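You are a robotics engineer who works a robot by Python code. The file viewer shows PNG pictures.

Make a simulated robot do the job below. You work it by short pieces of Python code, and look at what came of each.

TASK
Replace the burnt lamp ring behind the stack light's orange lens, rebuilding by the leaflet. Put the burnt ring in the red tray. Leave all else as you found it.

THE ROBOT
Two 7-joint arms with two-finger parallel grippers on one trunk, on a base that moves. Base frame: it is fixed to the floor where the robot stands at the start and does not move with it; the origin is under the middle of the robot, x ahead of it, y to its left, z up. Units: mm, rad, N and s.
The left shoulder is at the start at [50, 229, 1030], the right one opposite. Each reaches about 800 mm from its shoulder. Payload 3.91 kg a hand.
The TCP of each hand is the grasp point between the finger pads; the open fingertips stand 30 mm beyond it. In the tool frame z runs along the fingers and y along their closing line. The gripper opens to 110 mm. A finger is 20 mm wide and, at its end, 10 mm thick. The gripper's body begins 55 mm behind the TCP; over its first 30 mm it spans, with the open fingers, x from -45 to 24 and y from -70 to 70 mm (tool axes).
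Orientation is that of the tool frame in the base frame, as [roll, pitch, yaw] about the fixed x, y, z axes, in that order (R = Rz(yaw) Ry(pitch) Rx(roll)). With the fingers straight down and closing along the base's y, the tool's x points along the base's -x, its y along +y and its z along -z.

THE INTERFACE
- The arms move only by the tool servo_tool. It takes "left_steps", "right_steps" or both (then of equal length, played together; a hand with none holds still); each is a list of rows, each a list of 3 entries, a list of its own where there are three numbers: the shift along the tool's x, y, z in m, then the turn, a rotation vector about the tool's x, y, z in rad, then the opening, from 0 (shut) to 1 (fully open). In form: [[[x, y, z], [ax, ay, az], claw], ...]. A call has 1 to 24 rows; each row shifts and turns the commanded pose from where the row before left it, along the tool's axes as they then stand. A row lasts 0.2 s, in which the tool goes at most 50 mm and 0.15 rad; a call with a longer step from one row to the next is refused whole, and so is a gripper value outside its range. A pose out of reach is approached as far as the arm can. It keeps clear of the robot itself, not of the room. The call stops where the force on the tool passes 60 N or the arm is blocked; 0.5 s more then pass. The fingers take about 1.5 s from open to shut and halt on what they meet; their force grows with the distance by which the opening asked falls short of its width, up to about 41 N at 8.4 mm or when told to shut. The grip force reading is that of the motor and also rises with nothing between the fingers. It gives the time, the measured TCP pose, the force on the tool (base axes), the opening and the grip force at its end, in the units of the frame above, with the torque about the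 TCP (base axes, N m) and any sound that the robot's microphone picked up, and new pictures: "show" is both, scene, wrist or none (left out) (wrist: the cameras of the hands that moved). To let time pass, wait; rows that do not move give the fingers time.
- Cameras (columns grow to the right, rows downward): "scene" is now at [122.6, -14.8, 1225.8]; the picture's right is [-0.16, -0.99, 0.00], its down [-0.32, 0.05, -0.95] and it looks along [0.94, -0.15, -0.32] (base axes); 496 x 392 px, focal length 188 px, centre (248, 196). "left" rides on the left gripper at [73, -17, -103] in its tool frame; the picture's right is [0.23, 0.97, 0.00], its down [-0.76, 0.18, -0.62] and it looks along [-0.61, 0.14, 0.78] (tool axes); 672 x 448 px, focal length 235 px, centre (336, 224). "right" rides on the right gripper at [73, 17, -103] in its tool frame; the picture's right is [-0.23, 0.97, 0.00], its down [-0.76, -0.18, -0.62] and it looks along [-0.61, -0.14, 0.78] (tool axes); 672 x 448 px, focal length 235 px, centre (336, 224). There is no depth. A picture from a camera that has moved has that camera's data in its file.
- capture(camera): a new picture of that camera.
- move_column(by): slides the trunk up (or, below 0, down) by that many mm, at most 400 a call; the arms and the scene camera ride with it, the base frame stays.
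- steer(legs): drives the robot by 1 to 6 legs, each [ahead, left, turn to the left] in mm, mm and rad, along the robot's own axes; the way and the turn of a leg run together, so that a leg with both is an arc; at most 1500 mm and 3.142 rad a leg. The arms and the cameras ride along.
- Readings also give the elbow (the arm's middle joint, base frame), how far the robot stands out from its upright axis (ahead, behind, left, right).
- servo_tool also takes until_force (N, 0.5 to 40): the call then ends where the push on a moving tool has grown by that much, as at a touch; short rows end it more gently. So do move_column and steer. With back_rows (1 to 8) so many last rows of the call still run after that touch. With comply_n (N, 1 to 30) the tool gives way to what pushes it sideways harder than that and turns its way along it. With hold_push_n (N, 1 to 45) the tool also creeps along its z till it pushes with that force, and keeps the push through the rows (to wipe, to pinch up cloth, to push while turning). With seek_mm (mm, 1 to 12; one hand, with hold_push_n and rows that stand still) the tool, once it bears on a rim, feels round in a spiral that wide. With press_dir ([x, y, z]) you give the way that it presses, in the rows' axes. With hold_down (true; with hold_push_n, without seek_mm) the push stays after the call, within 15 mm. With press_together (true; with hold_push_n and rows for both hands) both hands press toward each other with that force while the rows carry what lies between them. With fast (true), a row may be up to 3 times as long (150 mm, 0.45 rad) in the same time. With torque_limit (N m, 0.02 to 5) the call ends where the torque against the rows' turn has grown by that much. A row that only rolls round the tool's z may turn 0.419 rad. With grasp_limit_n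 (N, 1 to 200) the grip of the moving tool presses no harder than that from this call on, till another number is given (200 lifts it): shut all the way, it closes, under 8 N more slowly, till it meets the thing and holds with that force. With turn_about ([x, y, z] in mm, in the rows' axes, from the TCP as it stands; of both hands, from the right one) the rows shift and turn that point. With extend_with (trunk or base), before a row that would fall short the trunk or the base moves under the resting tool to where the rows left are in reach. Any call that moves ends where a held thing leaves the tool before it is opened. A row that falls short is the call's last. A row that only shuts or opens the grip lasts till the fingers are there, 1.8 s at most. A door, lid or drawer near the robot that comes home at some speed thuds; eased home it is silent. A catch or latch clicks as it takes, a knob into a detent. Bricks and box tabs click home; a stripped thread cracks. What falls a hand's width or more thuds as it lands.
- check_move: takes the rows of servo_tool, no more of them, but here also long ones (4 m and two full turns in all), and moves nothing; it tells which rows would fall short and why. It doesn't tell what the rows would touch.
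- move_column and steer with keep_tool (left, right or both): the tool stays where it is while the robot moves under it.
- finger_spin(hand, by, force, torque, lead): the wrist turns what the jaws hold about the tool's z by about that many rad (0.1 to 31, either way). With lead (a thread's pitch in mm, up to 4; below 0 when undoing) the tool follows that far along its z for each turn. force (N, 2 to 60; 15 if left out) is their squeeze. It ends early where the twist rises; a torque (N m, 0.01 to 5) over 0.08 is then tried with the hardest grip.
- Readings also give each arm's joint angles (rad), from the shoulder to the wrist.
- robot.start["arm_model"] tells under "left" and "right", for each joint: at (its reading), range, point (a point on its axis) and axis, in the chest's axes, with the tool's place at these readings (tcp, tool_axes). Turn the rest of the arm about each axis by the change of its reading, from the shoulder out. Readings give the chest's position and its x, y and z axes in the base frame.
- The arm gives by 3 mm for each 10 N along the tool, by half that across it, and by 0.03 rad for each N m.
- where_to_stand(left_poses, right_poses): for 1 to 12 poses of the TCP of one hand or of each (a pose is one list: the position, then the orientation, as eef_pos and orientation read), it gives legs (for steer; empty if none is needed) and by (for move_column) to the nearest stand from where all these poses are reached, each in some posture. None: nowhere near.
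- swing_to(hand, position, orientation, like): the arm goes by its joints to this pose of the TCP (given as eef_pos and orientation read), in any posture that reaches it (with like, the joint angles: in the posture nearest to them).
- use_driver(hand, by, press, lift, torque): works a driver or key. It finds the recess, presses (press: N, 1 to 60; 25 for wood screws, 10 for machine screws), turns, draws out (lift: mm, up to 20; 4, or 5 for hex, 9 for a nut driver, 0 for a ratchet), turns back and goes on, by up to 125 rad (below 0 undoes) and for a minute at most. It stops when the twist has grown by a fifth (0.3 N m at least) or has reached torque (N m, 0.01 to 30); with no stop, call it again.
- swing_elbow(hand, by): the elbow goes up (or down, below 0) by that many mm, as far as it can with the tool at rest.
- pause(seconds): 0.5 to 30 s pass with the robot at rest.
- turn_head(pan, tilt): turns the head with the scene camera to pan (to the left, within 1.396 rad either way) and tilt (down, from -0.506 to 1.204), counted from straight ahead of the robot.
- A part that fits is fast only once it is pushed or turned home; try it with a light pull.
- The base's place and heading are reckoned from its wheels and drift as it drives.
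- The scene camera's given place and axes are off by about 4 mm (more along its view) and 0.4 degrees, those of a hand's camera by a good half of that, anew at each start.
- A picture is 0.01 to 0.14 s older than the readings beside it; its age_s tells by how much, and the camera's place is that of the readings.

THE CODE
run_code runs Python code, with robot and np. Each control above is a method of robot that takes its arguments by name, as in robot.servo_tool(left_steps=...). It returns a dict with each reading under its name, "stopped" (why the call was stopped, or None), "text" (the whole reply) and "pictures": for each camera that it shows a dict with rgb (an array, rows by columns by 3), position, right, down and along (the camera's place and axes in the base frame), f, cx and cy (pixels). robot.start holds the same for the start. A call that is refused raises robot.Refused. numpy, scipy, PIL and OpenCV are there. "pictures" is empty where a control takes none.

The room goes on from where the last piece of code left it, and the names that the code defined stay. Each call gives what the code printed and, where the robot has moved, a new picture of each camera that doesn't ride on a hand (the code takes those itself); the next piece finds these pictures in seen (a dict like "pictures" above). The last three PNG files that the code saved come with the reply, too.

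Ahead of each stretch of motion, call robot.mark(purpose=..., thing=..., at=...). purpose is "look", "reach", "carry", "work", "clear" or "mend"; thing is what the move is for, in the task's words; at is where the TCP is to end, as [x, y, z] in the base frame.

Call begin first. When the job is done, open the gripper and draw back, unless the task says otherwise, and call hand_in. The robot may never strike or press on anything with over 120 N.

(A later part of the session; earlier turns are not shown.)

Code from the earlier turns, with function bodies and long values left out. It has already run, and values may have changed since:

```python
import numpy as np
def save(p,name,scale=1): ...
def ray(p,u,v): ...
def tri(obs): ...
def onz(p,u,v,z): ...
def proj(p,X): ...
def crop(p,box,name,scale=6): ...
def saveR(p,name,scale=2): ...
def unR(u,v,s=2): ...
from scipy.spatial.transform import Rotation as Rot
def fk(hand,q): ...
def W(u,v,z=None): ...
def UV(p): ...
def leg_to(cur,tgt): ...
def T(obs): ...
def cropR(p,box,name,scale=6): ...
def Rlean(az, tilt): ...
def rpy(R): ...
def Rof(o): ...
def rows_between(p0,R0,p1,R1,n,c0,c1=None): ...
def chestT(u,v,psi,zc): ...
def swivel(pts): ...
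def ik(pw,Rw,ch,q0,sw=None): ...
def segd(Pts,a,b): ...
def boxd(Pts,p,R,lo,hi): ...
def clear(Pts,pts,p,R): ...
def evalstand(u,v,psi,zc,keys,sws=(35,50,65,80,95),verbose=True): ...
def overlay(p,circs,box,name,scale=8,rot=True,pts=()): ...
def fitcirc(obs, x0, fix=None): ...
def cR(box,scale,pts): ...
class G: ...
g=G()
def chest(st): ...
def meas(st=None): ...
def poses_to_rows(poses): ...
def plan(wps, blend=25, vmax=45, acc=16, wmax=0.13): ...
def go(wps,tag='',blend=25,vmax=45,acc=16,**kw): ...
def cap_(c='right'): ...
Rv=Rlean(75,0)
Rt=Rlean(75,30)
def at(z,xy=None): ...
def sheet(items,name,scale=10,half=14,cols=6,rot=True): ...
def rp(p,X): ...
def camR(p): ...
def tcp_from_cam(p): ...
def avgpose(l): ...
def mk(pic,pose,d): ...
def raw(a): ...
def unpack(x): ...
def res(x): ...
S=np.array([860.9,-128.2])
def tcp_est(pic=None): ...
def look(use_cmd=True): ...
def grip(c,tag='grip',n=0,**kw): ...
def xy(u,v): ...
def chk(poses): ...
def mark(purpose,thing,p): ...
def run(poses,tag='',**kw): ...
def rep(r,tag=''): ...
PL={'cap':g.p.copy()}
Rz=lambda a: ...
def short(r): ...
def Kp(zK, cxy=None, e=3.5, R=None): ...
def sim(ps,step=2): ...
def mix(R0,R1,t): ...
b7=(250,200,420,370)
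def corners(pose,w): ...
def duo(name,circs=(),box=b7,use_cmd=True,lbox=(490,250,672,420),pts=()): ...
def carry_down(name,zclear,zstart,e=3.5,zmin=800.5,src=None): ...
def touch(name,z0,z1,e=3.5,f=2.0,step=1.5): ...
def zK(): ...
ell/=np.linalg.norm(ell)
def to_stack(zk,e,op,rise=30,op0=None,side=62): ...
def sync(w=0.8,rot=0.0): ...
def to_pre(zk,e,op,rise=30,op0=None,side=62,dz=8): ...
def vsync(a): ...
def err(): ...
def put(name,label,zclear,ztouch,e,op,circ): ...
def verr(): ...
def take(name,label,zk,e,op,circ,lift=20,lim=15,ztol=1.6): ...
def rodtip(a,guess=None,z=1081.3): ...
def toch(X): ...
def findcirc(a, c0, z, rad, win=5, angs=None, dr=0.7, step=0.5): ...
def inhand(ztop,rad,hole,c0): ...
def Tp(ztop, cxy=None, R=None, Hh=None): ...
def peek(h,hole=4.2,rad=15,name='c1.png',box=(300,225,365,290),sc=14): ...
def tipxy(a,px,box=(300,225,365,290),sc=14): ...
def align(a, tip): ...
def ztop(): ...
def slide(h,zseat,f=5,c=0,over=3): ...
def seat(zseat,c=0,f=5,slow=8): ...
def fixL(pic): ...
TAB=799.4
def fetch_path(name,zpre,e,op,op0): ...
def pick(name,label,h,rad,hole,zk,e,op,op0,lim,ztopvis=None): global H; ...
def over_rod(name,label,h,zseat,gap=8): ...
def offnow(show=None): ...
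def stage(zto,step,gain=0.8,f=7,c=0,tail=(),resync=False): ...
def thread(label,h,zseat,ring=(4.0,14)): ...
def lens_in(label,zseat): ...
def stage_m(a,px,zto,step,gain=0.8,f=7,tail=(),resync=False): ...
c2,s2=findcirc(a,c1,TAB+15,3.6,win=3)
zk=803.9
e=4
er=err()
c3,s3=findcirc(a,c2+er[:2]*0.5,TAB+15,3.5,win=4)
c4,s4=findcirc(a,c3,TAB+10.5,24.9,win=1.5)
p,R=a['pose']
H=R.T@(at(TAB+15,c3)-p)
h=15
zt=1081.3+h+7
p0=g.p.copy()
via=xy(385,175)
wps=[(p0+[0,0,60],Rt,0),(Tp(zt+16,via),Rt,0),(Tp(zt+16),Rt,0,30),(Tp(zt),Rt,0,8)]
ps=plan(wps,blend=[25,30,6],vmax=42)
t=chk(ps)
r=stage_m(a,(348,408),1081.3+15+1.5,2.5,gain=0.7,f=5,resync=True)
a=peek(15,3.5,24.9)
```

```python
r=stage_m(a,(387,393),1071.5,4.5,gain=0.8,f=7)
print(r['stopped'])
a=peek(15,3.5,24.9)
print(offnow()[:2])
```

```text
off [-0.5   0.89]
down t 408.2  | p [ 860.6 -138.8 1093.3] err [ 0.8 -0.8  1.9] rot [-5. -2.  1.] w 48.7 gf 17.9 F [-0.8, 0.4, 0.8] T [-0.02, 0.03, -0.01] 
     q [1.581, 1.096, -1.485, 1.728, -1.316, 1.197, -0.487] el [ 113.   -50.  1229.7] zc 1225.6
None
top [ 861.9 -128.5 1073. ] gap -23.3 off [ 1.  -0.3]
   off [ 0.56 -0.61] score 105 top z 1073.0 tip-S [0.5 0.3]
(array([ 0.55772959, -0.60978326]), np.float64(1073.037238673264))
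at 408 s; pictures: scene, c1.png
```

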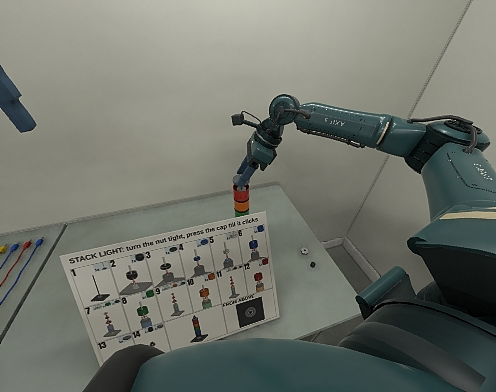

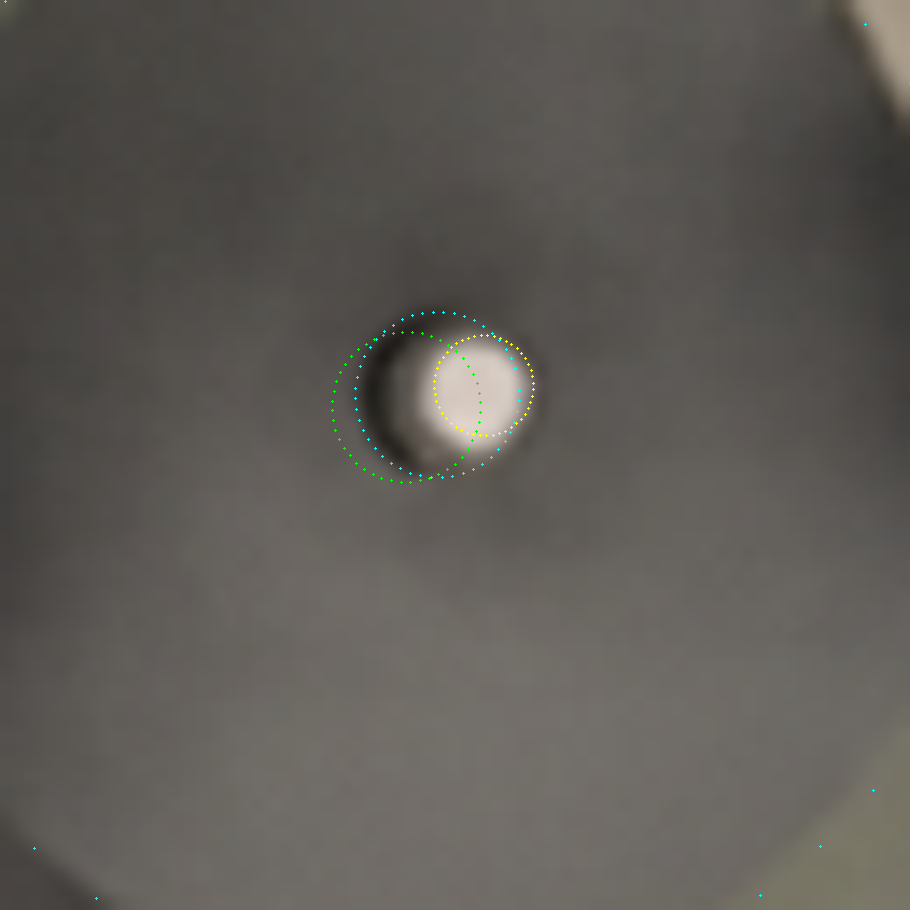

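```python
r=stage(1058,4,gain=0.9,tail=np.arange(1056,1046,-1.5),f=6)
print(r['stopped'],'ztop',ztop())
a=duo('c1.png',[(at(1048.4),24.9,(0,255,0))],use_cmd=False)
print(offnow()[:2])
```

```text
off [ 0.56 -0.61] score 96 top z 1073.0 tip-S [0.5 0.3]
down t 411.4 STOP: stopped in row 12 (right hand): the force on the tool changed by as much as was asked; the commanded pose now lies on the row's line, as far along as the tool got | p [ 859.7 -137.6 1072.7] err [-0.1  0.4  0.3] rot [-5. -2.  3.] w 48.7 gf 18.1 F [-0.2, -0.5, 2.1] T [-0.03, -0.06, 0.01] 
     q [1.539, 1.098, -1.496, 1.733, -1.339, 1.154, -0.497] el [ 112.7  -53.2 1224.4] zc 1225.5
stopped in row 12 (right hand): the force on the tool changed by as much as was asked; the commanded pose now lies on the row's line, as far along as the tool got ztop 1052.5114619721744
   off [ 0.54 -0.04] score 86 top z 1052.5 tip-S [-0.6  0.6]
(array([ 0.53962929, -0.04333162]), np.float64(1052.476176899612))
at 411 s; pictures: scene, c1.png
```

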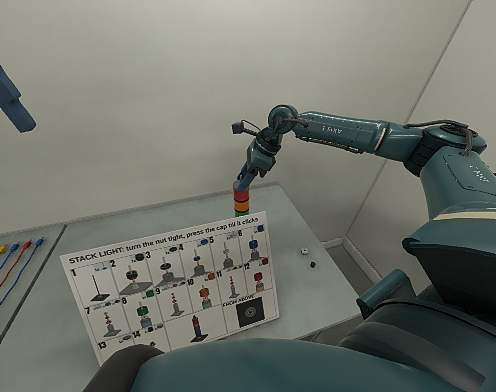

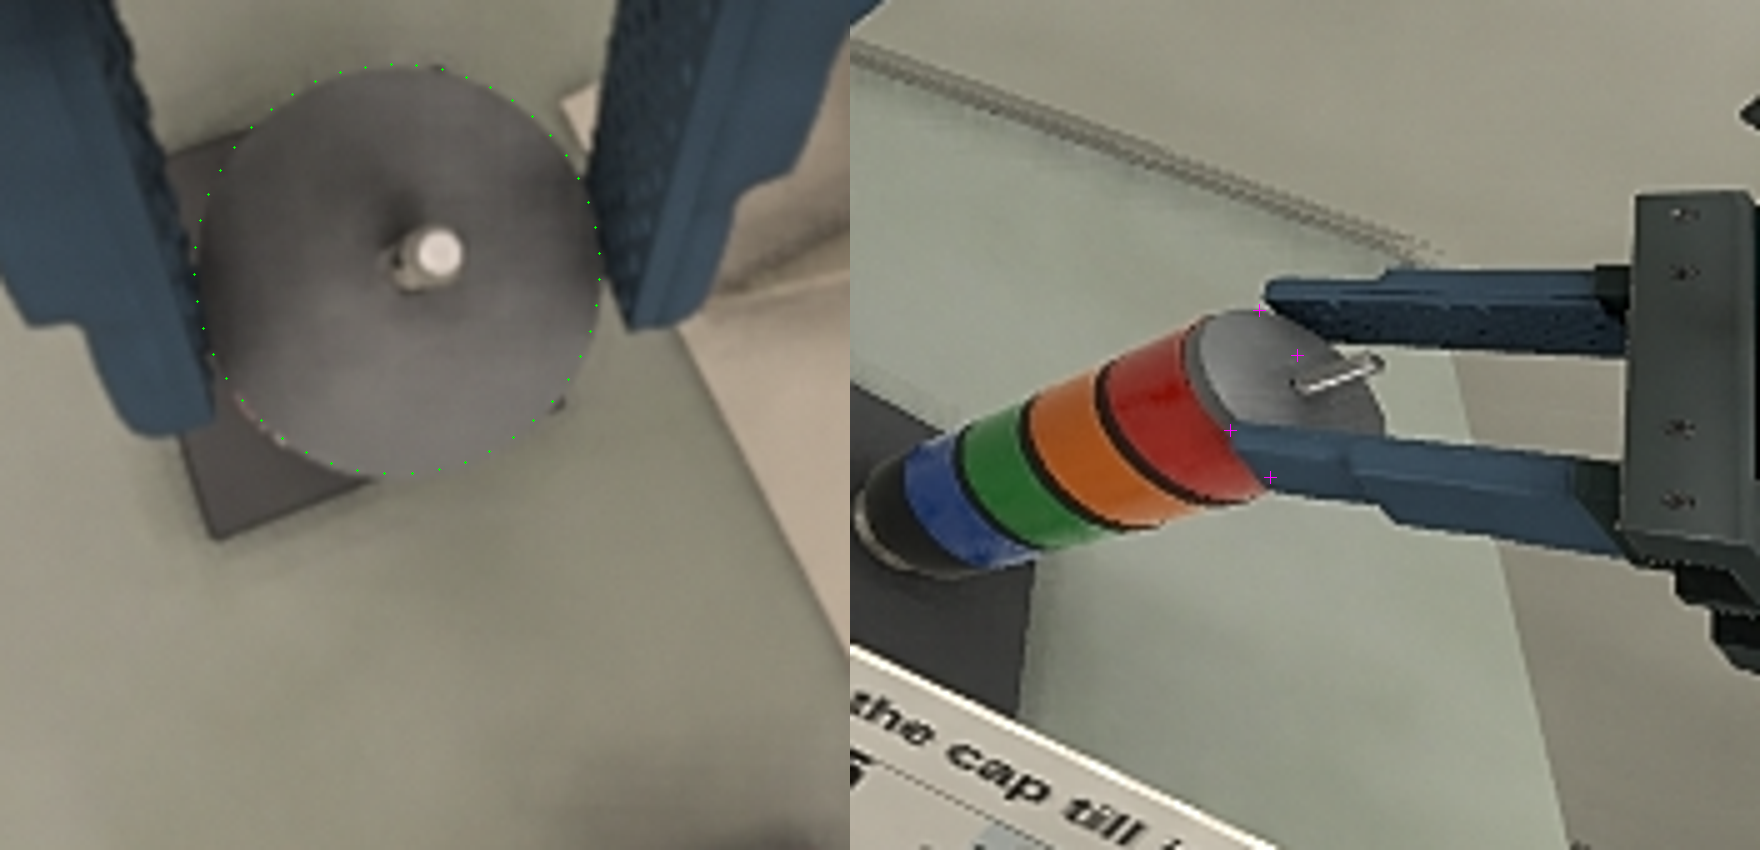

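```python
print(robot.start['arm_model']['right']['range'])
N=PL['nut'][:2];p0=g.p.copy();cs=g.c;g.c=62
wps=[(p0+ell*20+[0,0,10],Rt,62,20),(p0+ell*70+[0,0,14],Rt,62),(at(930,N),Rv,44),(at(850,N),Rv,44,30)]
ps=plan(wps,blend=[10,30,35]);g.c=cs
chk(ps);sim(ps)
ps2=[(at(930,N),Rv,20),(at(1140,xy(335,165)),Rv,20),(at(1140),Rv,20),(at(1088),Rv,20),(at(1088),Rv@Rz(1.2),20),(at(1088),Rv@Rz(2.4),20)]
chk(ps2);sim(ps2,1)
```

```text
[[-1.15192, 2.96706], [-0.40143, 2.56563], [-2.56563, 2.56563], [0.03491, 2.51327], [-2.86234, 2.86234], [-2.00713, 2.00713], [-3.00197, 3.00197]]
check 12 every row is in reach
[ 344.6  244.5 1077.1] [ 1.55  1.13 -1.49  1.75 -1.32  1.17 -0.51] sw 93 leaf 68 axis 60
[ 330.7  195.7 1083.7] [ 1.55  1.26 -1.47  1.78 -1.27  1.21 -0.61] sw 93 leaf 90 axis 96
[ 291.4  145.9 1031.5] [ 1.5   1.38 -1.54  1.9  -1.41  1.25 -0.6 ] sw 89 leaf 70 axis 87
[249.3 101.1 970. ] [ 1.42  1.46 -1.63  2.   -1.6   1.27 -0.56] sw 84 leaf 64 axis 90
[223.3  73.4 913.4] [ 1.32  1.47 -1.72  2.01 -1.77  1.22 -0.51] sw 78 leaf 66 axis 114
[222.   72.  860.4] [ 1.23  1.4  -1.79  1.92 -1.84  1.08 -0.49] sw 73 leaf 81 axis 116
[222.  72. 850.] [ 1.21  1.38 -1.8   1.9  -1.85  1.05 -0.48] sw 72 leaf 85 axis 116
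check 6 every row is in reach
[222.  72. 930.] [ 1.35  1.49 -1.7   2.03 -1.75  1.27 -0.52] sw 80 leaf 65 axis 116
[ 335.  165. 1140.] [ 1.77  1.03 -1.51  1.62 -1.45  1.79 -0.48] sw 95 leaf 142 axis 132
[ 349.6  263.  1140. ] [ 1.76  0.77 -1.52  1.51 -1.45  1.76 -0.33] sw 93 leaf 137 axis 113
[ 349.6  263.  1088. ] [ 1.67  0.79 -1.55  1.55 -1.5   1.66 -0.32] sw 91 leaf 92 axis 61
[ 349.6  263.  1088. ] [ 1.69  0.79 -1.58  1.55 -1.49  1.65  0.88] sw 90 leaf 110 axis 61
[ 349.6  263.  1088. ] [ 1.71  0.79 -1.61  1.55 -1.47  1.63  2.08] sw 89 leaf 90 axis 61
[ 349.6  263.  1088. ] [ 1.71  0.79 -1.61  1.55 -1.47  1.63  2.08] sw 89 leaf 90 axis 61
at 411 s; pictures: scene
```

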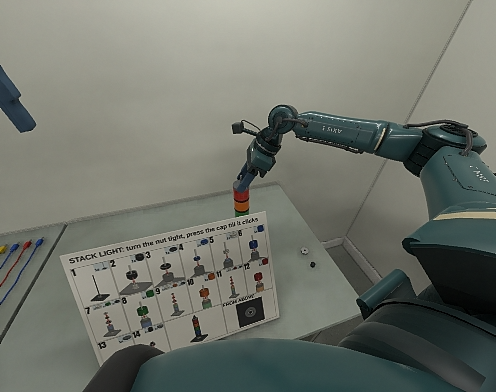

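```python
mark('clear','lid',g.p)
grip(62,'open')
duo('c2.png',[(at(1048.4),24.9,(0,255,0))],use_cmd=False)
mark('reach','nut',at(832,N))
p0=g.p.copy()
wps=[(p0+ell*20+[0,0,10],Rt,62,20),(p0+ell*70+[0,0,14],Rt,62),(at(930,N),Rv,44),(at(850,N),Rv,44,30)]
ps=plan(wps,blend=[10,30,35]);t=chk(ps);assert 'every row' in t
r=run(ps,'to nut');assert not r['stopped']
sync(0.7,0.5)
a=look(False);c1,s1=findcirc(a,N,TAB+13,12.6,win=6);c2,s2=findcirc(a,c1,TAB+13,3.3,win=3);print(c1,s1,c2,s2,c1-N)
cc=proj(a,at(TAB+10,N));cc=np.array([672,448])-cc;bx=(int(cc[0]-50),int(cc[1]-50),int(cc[0]+50),int(cc[1]+50));print(bx)
overlay(a,[(at(TAB+13,c1),12.6),(at(TAB+13,c2),3.3),(at(TAB,c1),12.6,(0,255,0))],bx,'c1.png',9)
```

```text
open t 412.1  | p [ 859.3 -137.7 1070.9] err [-0.5  0.3 -1.5] rot [-5. -2.  3.] w 62.6 gf 0.0 F [0.8, -0.3, 0.4] T [0.0, -0.04, 0.01] 
     q [1.538, 1.1, -1.496, 1.737, -1.34, 1.15, -0.497] el [ 111.1  -50.4 1223.4] zc 1225.5
     > right_mean force: [-0.18, -0.25, 0.56]
check 12 every row is in reach
to nut t 415.0  | p [ 763.5 -336.4  849. ] err [ 1.2 -0.7 -1. ] rot [-5. -2.  3.] w 44.0 gf 0.0 F [0.4, -0.6, -0.5] T [0.0, -0.01, -0.03] 
     q [1.213, 1.379, -1.806, 1.894, -1.855, 1.049, -0.487] el [  32.8 -100.2 1191.8] zc 1225.3
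sync [ 1.77 -0.94 -1.06]
[ 762.97 -335.98] 5.62 [ 762.67 -336.88] 7.27 [ 0.70314384 -0.30174462]
(285, 219, 385, 319)
at 415 s; pictures: scene, c2.png, c1.png
```

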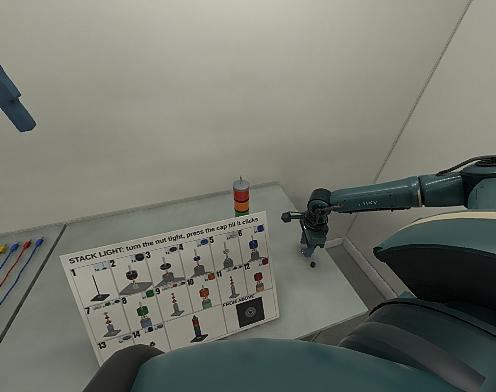

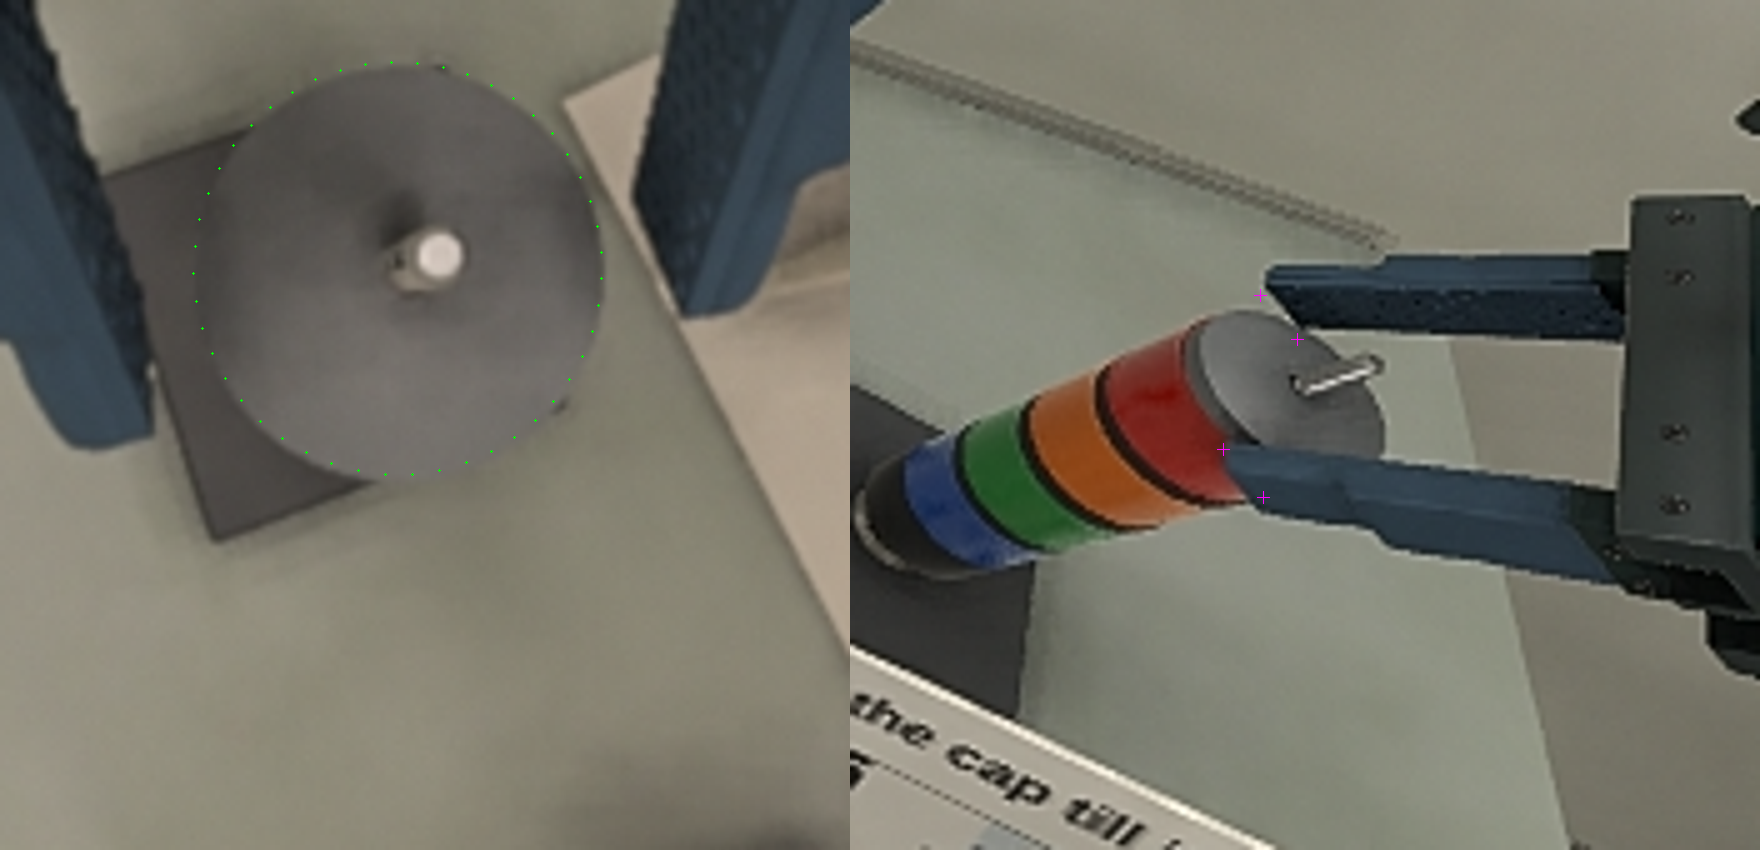

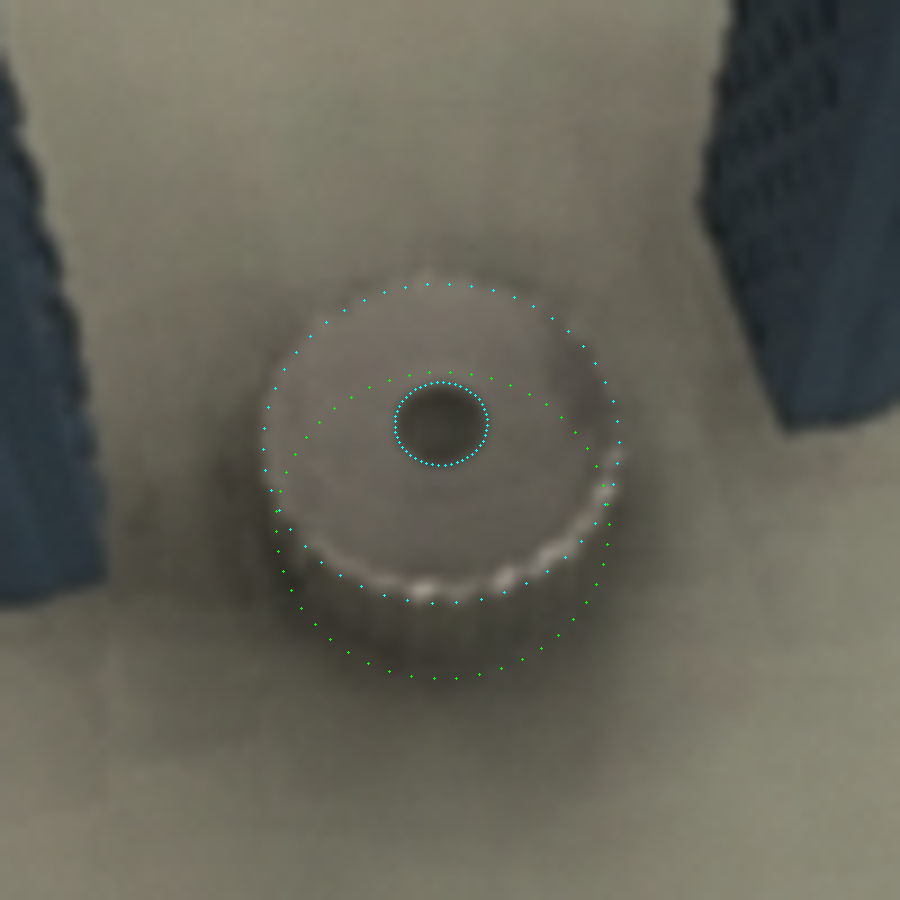

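```python
cn=np.array([762.7,-336.4])
r=go([(at(832,cn),Rv,36)],'down',vmax=10,until_force=5);assert not r['stopped']
er=err();print('err',er)
a=look(False);c2,s2=findcirc(a,cn,TAB+13,3.3,win=3);p,R=a['pose'];print(c2,s2,(R.T@(at(TAB+13,c2)-p)).round(2),p)
cc=proj(a,at(TAB+10,N));cc=np.array([672,448])-cc;bx=(int(cc[0]-50),int(cc[1]-50),int(cc[0]+50),int(cc[1]+50));print(bx)
overlay(a,[(at(TAB+13,c2),12.6),(at(TAB+13,c2),3.3),(at(TAB,c2),12.6,(0,255,0))],bx,'c1.png',9)
```

```text
down t 416.6  | p [ 761.2 -336.   831.3] err [-1.5  0.4 -0.7] rot [ 4. -4. -1.] w 40.9 gf 0.1 F [-0.9, -0.3, 1.1] T [0.03, 0.01, 0.0] 
     q [1.178, 1.356, -1.817, 1.864, -1.869, 0.998, -0.476] el [  39.5  -99.8 1187.3] zc 1225.3
err [-0.9  0.5 -0.6]
[ 761.8 -335.9] 7.81 [-0.1   0.02 19.01] [ 761.75845295 -335.85667348  831.40903569]
(281, 205, 381, 305)
at 417 s; pictures: scene, c1.png
```

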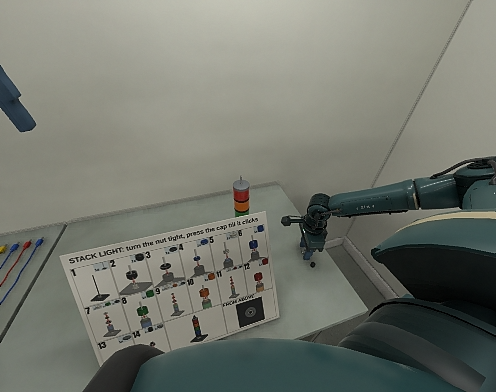

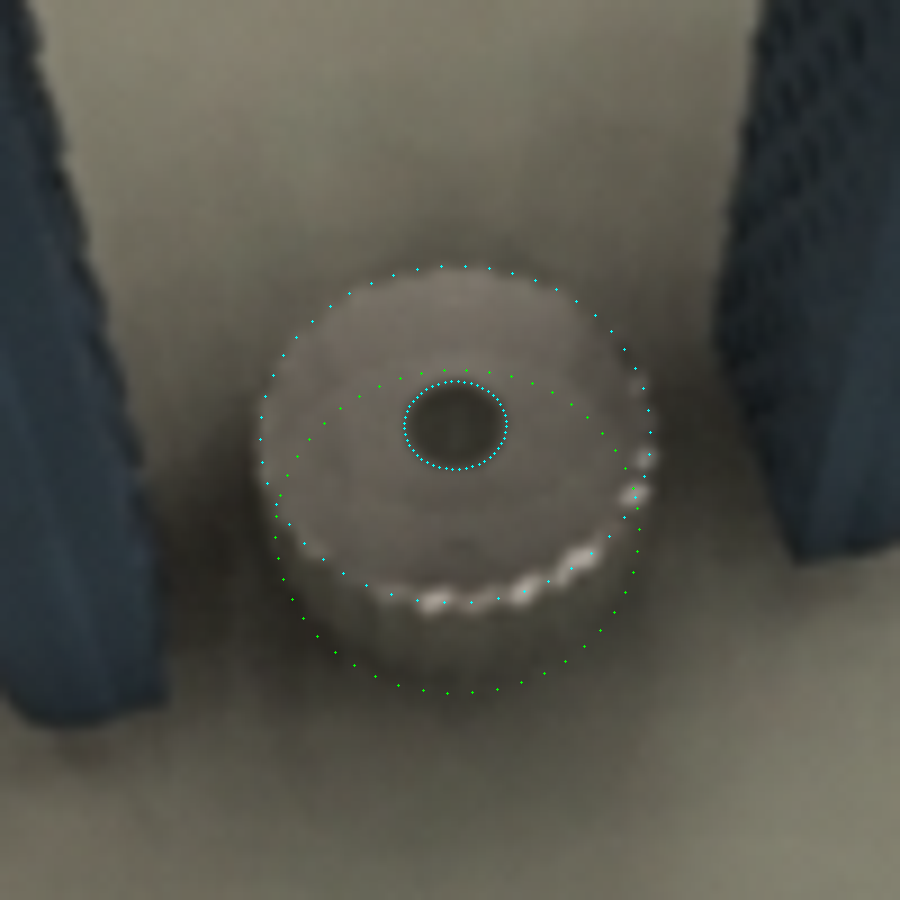

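```python
grip(0,n=1,grasp_limit_n=20)
a=look(False);c2,s2=findcirc(a,cn,TAB+13,3.3,win=3);p,R=a['pose'];H=R.T@(at(TAB+13,c2)-p);print(c2,s2,H)
overlay(a,[(at(TAB+13,c2),12.6),(at(TAB+13,c2),3.3),(at(TAB,c2),12.6,(0,255,0))],bx,'c2.png',6)
assert abs(g.st['right_width']-24.7)<1.5 and np.linalg.norm(H[:2])<1.5
mark('carry','nut',Tp(1071,R=Rv))
zt=1081.3+13+8
wps=[(at(930,cn),Rv,0),(Tp(zt+18,xy(335,165),Rv),Rv,0),(Tp(zt+18,R=Rv),Rv,0,30),(Tp(zt,R=Rv),Rv,0,8)]
ps=plan(wps,blend=[45,40,7],vmax=42);t=chk(ps);assert 'every row' in t
r=run(ps,'over rod');assert not r['stopped']
def vpeek(h,rad,name='c1.png',ref=(1048.4,24.9)):
    a=look(False);p,R=a['pose'];top=p+R@H
    cl,sl=findcirc(a,S,ref[0],ref[1],win=4,angs=np.radians(np.arange(-10,180,3)))
    print('top',top.round(1),'gap',round(top[2]-h-1081.3,1),'off S',(top[:2]-S).round(2),'lid',(cl-S).round(2),sl,'off lid',(top[:2]-cl).round(2),'tilt',(R[:2,2]*1000).round())
    cc=np.array([672,448])-proj(a,at(1068));bx=(int(cc[0]-55),int(cc[1]-60),int(cc[0]+55),int(cc[1]+60))
    overlay(a,[(top,rad),(top,3.3),(at(ref[0],cl),ref[1],(0,255,0)),(at(1052.7,cl),3.0,(255,255,0)),(at(1081.3,cl),2.0,(255,255,0)),(top-[0,0,h],3.3,(255,0,255))],bx,name,8)
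    return a,cl
a,cl=vpeek(13,12.6)
overlay(fixL(cap_('left')),[],(540,280,672,370),'c3.png',8)
```

```text
grip t 417.8  | p [ 761.3 -335.7  831.3] err [-1.4  0.7 -0.7] rot [-0. -3. -2.] w 25.0 gf 19.3 F [0.0, 0.5, -0.4] T [0.02, -0.01, 0.01] 
     q [1.178, 1.354, -1.817, 1.864, -1.871, 1.0, -0.475] el [  39.5  -99.8 1187.3] zc 1225.3
     > right_mean force: [0.16, -0.02, 0.03]
[ 761.8 -336.4] 6.78 [-0.49723949 -0.10407062 19.35061133]
check 16 every row is in reach
over rod t 421.3  | p [ 858.5 -127.4 1121.5] err [-2.6  0.3 -0.2] rot [ 1. -3. -2.] w 25.0 gf 19.6 F [0.4, 0.3, -0.1] T [0.0, 0.0, 0.03] 
     q [1.7, 0.771, -1.484, 1.531, -1.485, 1.751, -0.314] el [ 172.    29.8 1256.4] zc 1224.1
top [ 858.9 -127.4 1102.1] gap 7.8 off S [-2.01  0.79] lid [0.9 1.8] 5.46 off lid [-2.91 -1.01] tilt [2. 1.]
at 421 s; pictures: scene, c2.png, c1.png, c3.png
```

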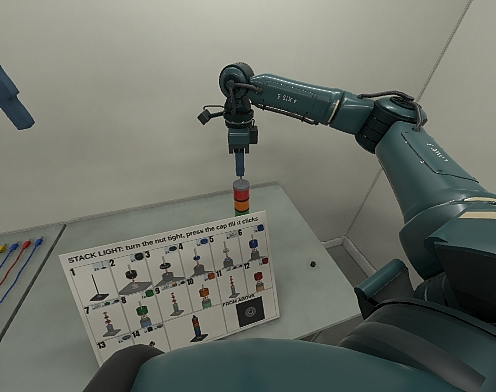

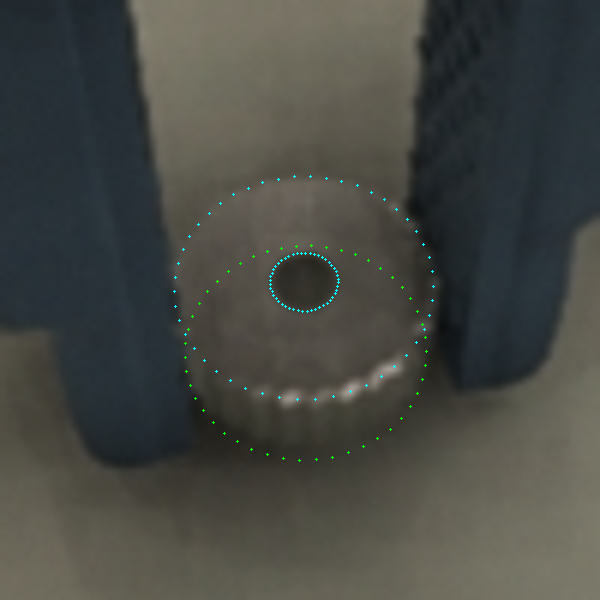

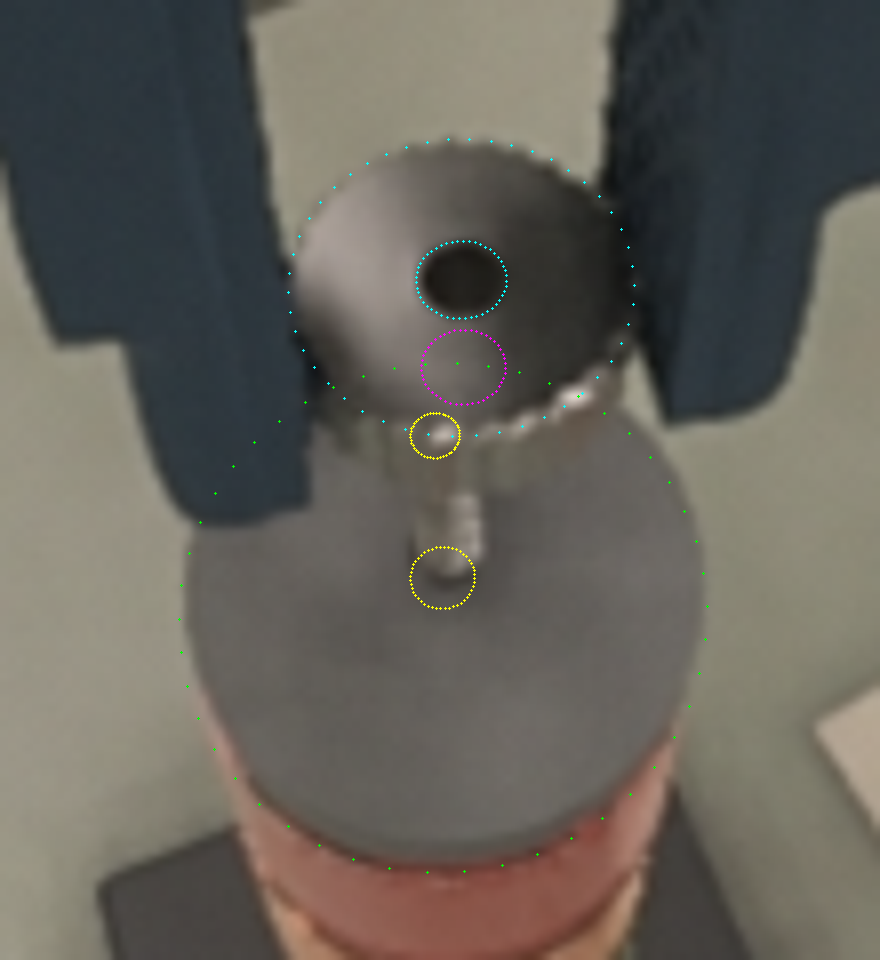

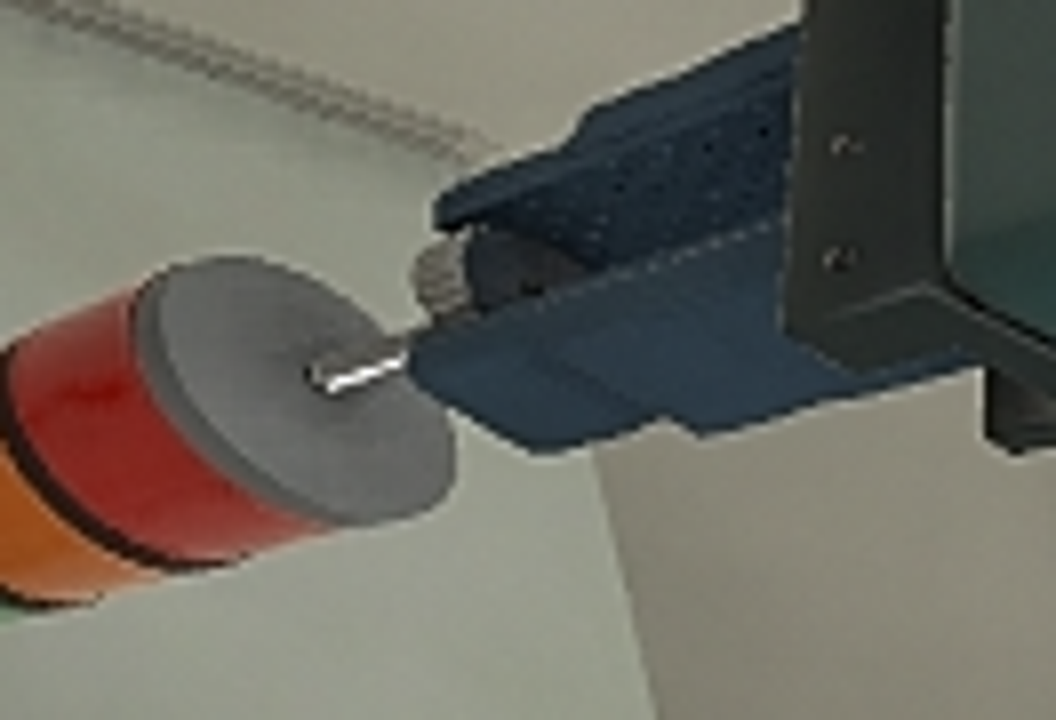

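```python
def vpeek(h,rad,name='c1.png'):
    a=look(False);p,R=a['pose'];top=p+R@H
    cl,sl=findcirc(a,S,1040.7,24.9,win=4,angs=np.radians(np.arange(25,145,2)))
    cs_,ss_=findcirc(a,S,1046,24.9,win=4,angs=np.radians(np.r_[np.arange(-25,5,2),np.arange(160,190,2)]))
    print('top',top.round(1),'gap',round(top[2]-h-1081.3,1),'off S',(top[:2]-S).round(2),'lid',(cl-S).round(2),sl,'sides',(cs_-S).round(2),ss_,'off lid',(top[:2]-cl).round(2),'tilt',(R[:2,2]*1000).round())
    cc=np.array([672,448])-proj(a,at(1068));bx=(int(cc[0]-55),int(cc[1]-60),int(cc[0]+55),int(cc[1]+60))
    overlay(a,[(top,rad),(top,3.3),(at(1040.7,cl),24.9,(0,255,0)),(at(1048,cl),24.9,(0,255,0)),(at(1052.7,cl),3.0,(255,255,0)),(at(1081.3,cl),2.0,(255,255,0)),(top-[0,0,h],3.3,(255,0,255))],bx,name,8)
    return a,cl
a,cl=vpeek(13,12.6)
```

```text
top [ 858.9 -127.4 1102.1] gap 7.8 off S [-2.01  0.79] lid [0.6 0.1] 6.09 sides [-0.6 -2.7] 6.71 off lid [-2.61  0.69] tilt [2. 1.]
at 421 s; pictures: c1.png
```

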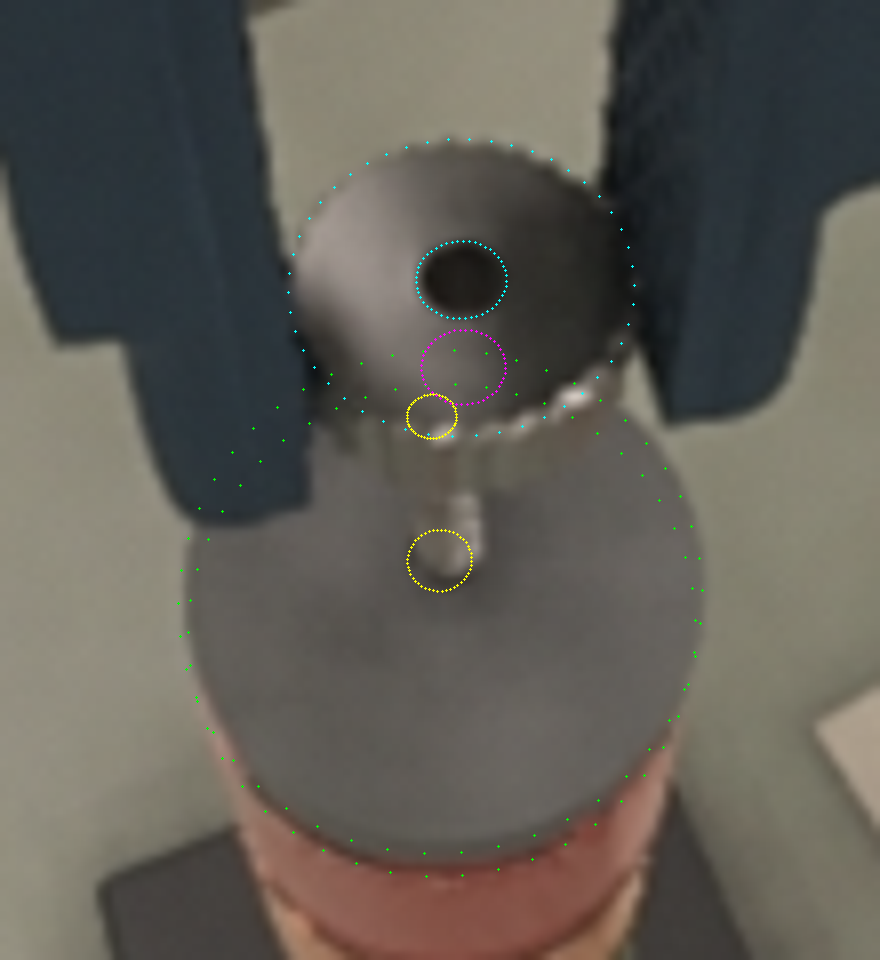

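```python
def vstage(off,z0,zto,step,f=5,tail=(),**kw):
    g.p=Tp(z0,R=Rv)+np.r_[off,0]
    first=min(1.0,max(0,z0-zto)*0.3);n=max(1,int(np.ceil((z0-first-zto)/step)))
    zs=[z0-first]+list(np.linspace(z0-first,zto,n+1)[1:])+list(tail)
    return run([(Tp(z,R=Rv),Rv,0) for z in zs],'down',until_force=f,**kw)
mark('work','nut (onto the rod)',Tp(1071,R=Rv))
r=vstage(0.75*np.array([-1.9,1.0]),1102.1,1095.8,3)
a,cl=vpeek(13,12.6)
```

```text
down t 422.2  | p [ 860.8 -127.  1115.5] err [-0.3  0.7  0.3] rot [-0. -1. -2.] w 25.0 gf 19.1 F [0.6, -0.2, -1.1] T [0.01, -0.02, -0.02] 
     q [1.689, 0.773, -1.487, 1.527, -1.492, 1.742, -0.319] el [ 173.4   29.6 1252.5] zc 1224.1
top [ 861.1 -127.8 1096.2] gap 1.9 off S [0.25 0.38] lid [0.9 0.7] 6.39 sides [ 0.  -0.4] 6.63 off lid [-0.65 -0.32] tilt [ 0. -0.]
at 422 s; pictures: scene, c1.png
```

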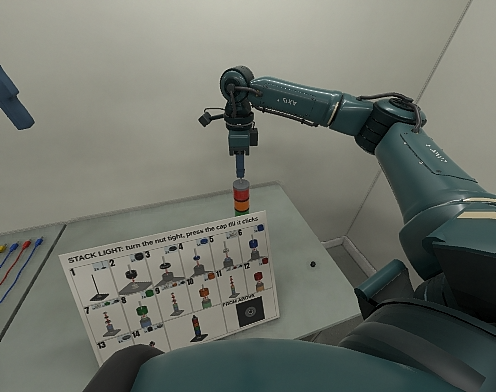

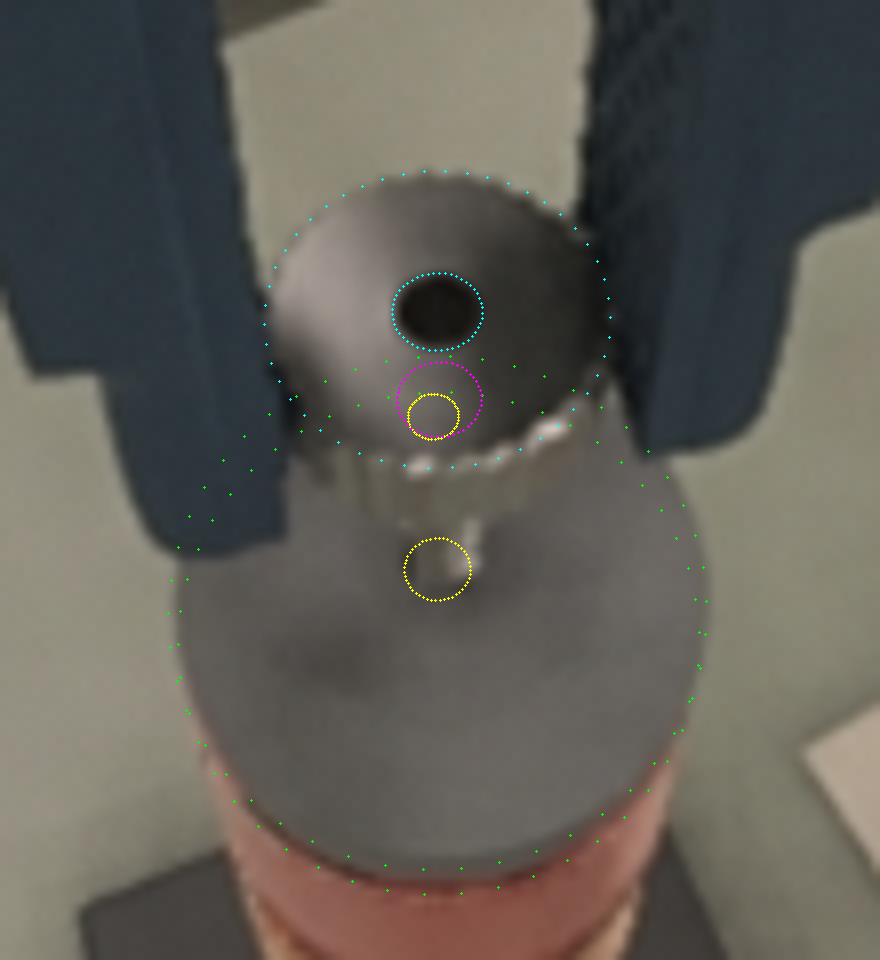

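```python
r=vstage(np.array([0.1,0.3]),1096.1,1076,3,f=6,tail=np.arange(1074.5,1063,-1.5))
print(r['stopped'],(g.p+g.R@H)[2])
a,cl=vpeek(13,12.6)
overlay(fixL(cap_('left')),[],(540,280,672,370),'c3.png',8)
```

```text
down t 425.9 STOP: stopped in row 16 (right hand): the force on the tool changed by as much as was asked; the commanded pose now lies on the row's line, as far along as the tool got | p [ 860.4 -128.4 1089.7] err [-0.7 -0.7  0.3] rot [ 1. -3. -2.] w 25.0 gf 19.2 F [-0.3, 0.0, -0.6] T [0.01, -0.01, 0.01] 
     q [1.644, 0.789, -1.499, 1.553, -1.524, 1.693, -0.316] el [ 168.9   24.7 1243.1] zc 1224.0
stopped in row 16 (right hand): the force on the tool changed by as much as was asked; the commanded pose now lies on the row's line, as far along as the tool got 1070.070395053135
top [ 860.4 -129.1 1070.1] gap -24.2 off S [-0.47 -0.85] lid [0.8 0.3] 6.58 sides [0.5 2.6] 6.77 off lid [-1.27 -1.15] tilt [2. 0.]
at 426 s; pictures: scene, c1.png, c3.png
```

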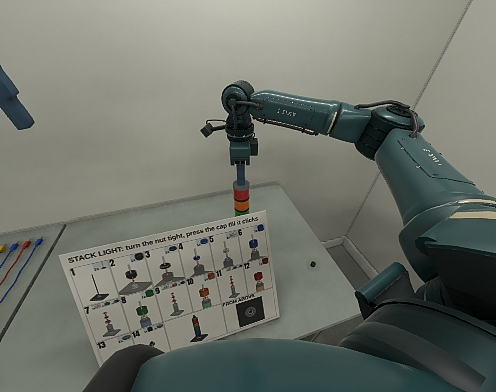

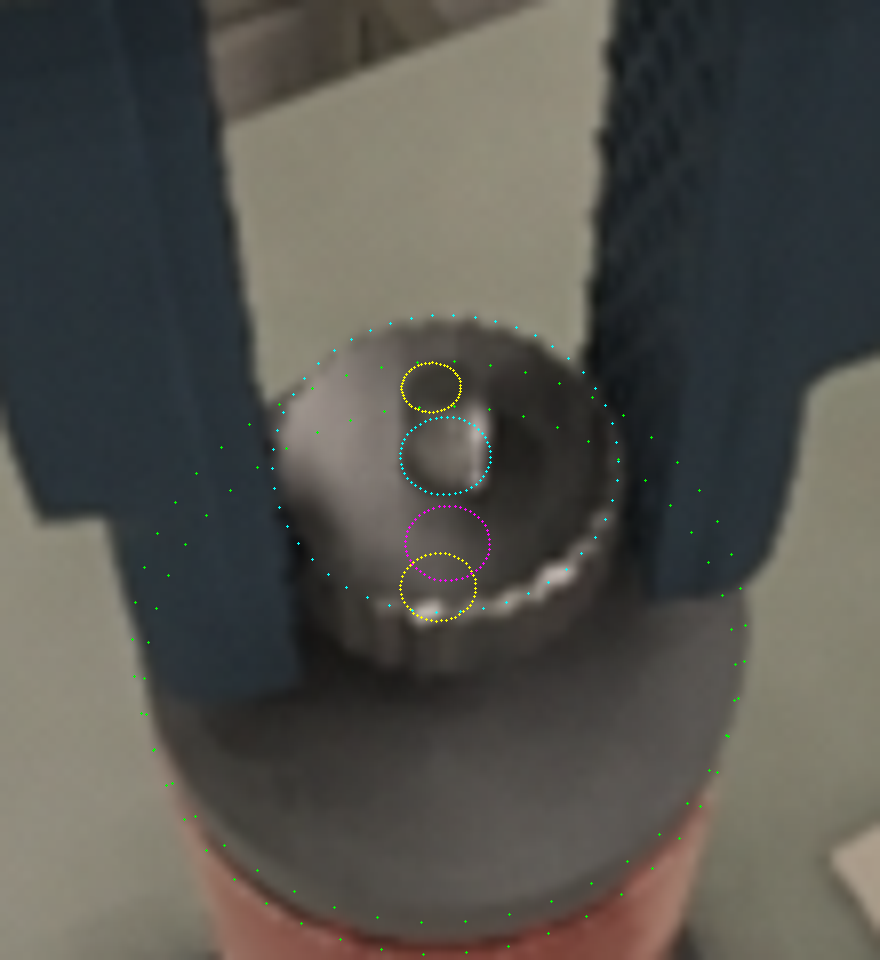

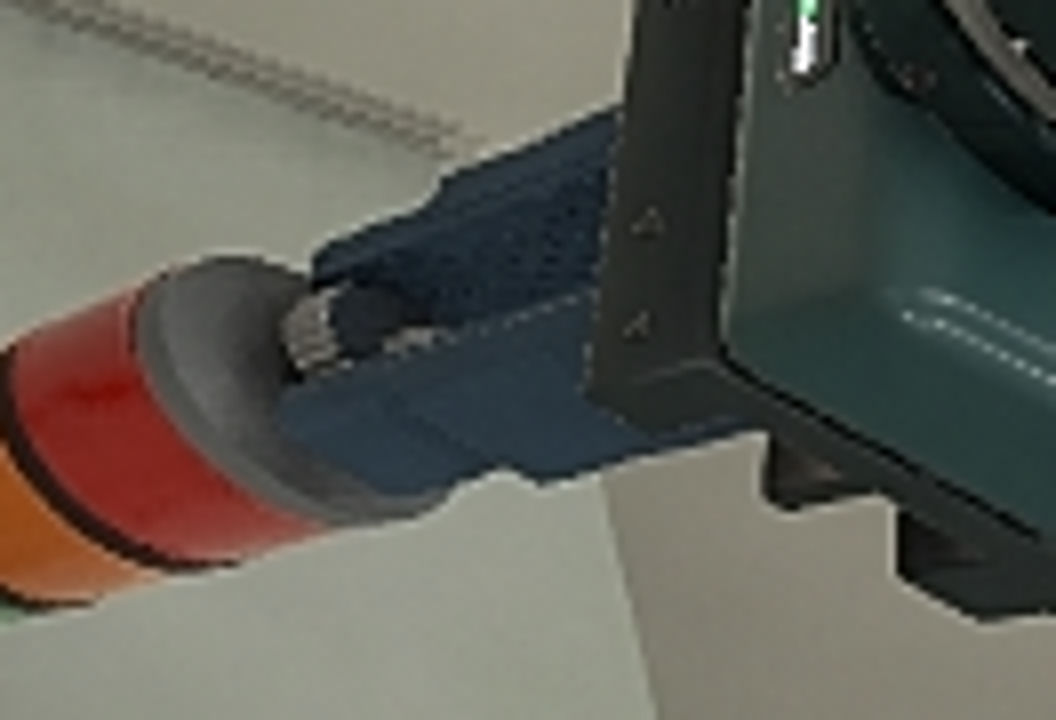

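```python
mark('work','nut (screw tight)',at(1085.5))
r=robot.finger_spin(hand='right',by=27,force=15,lead=1.0)
print(r['text'][:1800])
g.st=r;g.p,g.R=avgpose([meas(),tcp_from_cam(cap_())]);g.c=r['right_width']
print(g.p,Rot.from_matrix(Rv.T@g.R).as_rotvec().round(3))
def nutpeek(name='c1.png',z=1068):
    a=look(False);p,R=a['pose']
    cc=np.array([672,448])-proj(a,at(1064));bx=(int(cc[0]-55),int(cc[1]-55),int(cc[0]+55),int(cc[1]+65))
    overlay(a,[(at(z),12.6),(at(z),3.3),(at(1040.7),24.9,(0,255,0)),(at(1081.3),2.0,(255,255,0))],bx,name,8);return a
a=nutpeek()
overlay(fixL(cap_('left')),[],(540,280,672,370),'c3.png',8)
```

```text
time: 484.4
left_eef_pos: [623.4, 175.6, 1337.7]
left_orientation: [-3.142, 0.001, -2.772]
left_ft_force: [-0.3, 0.2, 0.7]
left_mean force: [-0.31, 0.19, 0.07]
left_ft_torque: [0.0, -0.01, 0.01]
left_width: 109.9
left_finger_force: 0.0
left_joint angles: [2.211, 0.511, -1.445, 1.494, -0.998, 2.014, -1.988]
left_elbow: [420.8, 351.3, 1390.8]
right_eef_pos: [860.4, -127.5, 1086.2]
right_orientation: [-3.138, -0.012, -1.518]
right_ft_force: [-0.9, 0.7, -0.3]
right_mean force: [-0.04, -0.06, 0.24]
right_ft_torque: [-0.02, -0.03, 0.0]
right_width: 39.1
right_finger_force: 0.1
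right_joint angles: [1.367, 0.726, -1.093, 1.552, -1.747, 1.915, 2.642]
right_elbow: [721.1, -374.9, 1178.3]
trunk travel left (down, up): [-443.0, 60.0]
robot x, y, heading: [294.9, -88.2, 0.371]
stands out: [571.0, 295.0, 429.0, 494.0]
chest position: [298.1, -86.4, 1220.3]
chest axes: [[0.9331, 0.3597, 0.0], [-0.3597, 0.9331, 0.0], [0.0, 0.0, 1.0]]
head pan, tilt: [-0.497, 0.702]
stops so far: 1
fingers rolled: 18.675
strokes: 7
[ 861.08751449 -128.03673028 1085.72291378] [-0.017  0.008  2.971]
at 484 s; pictures: scene, c1.png, c3.png
```

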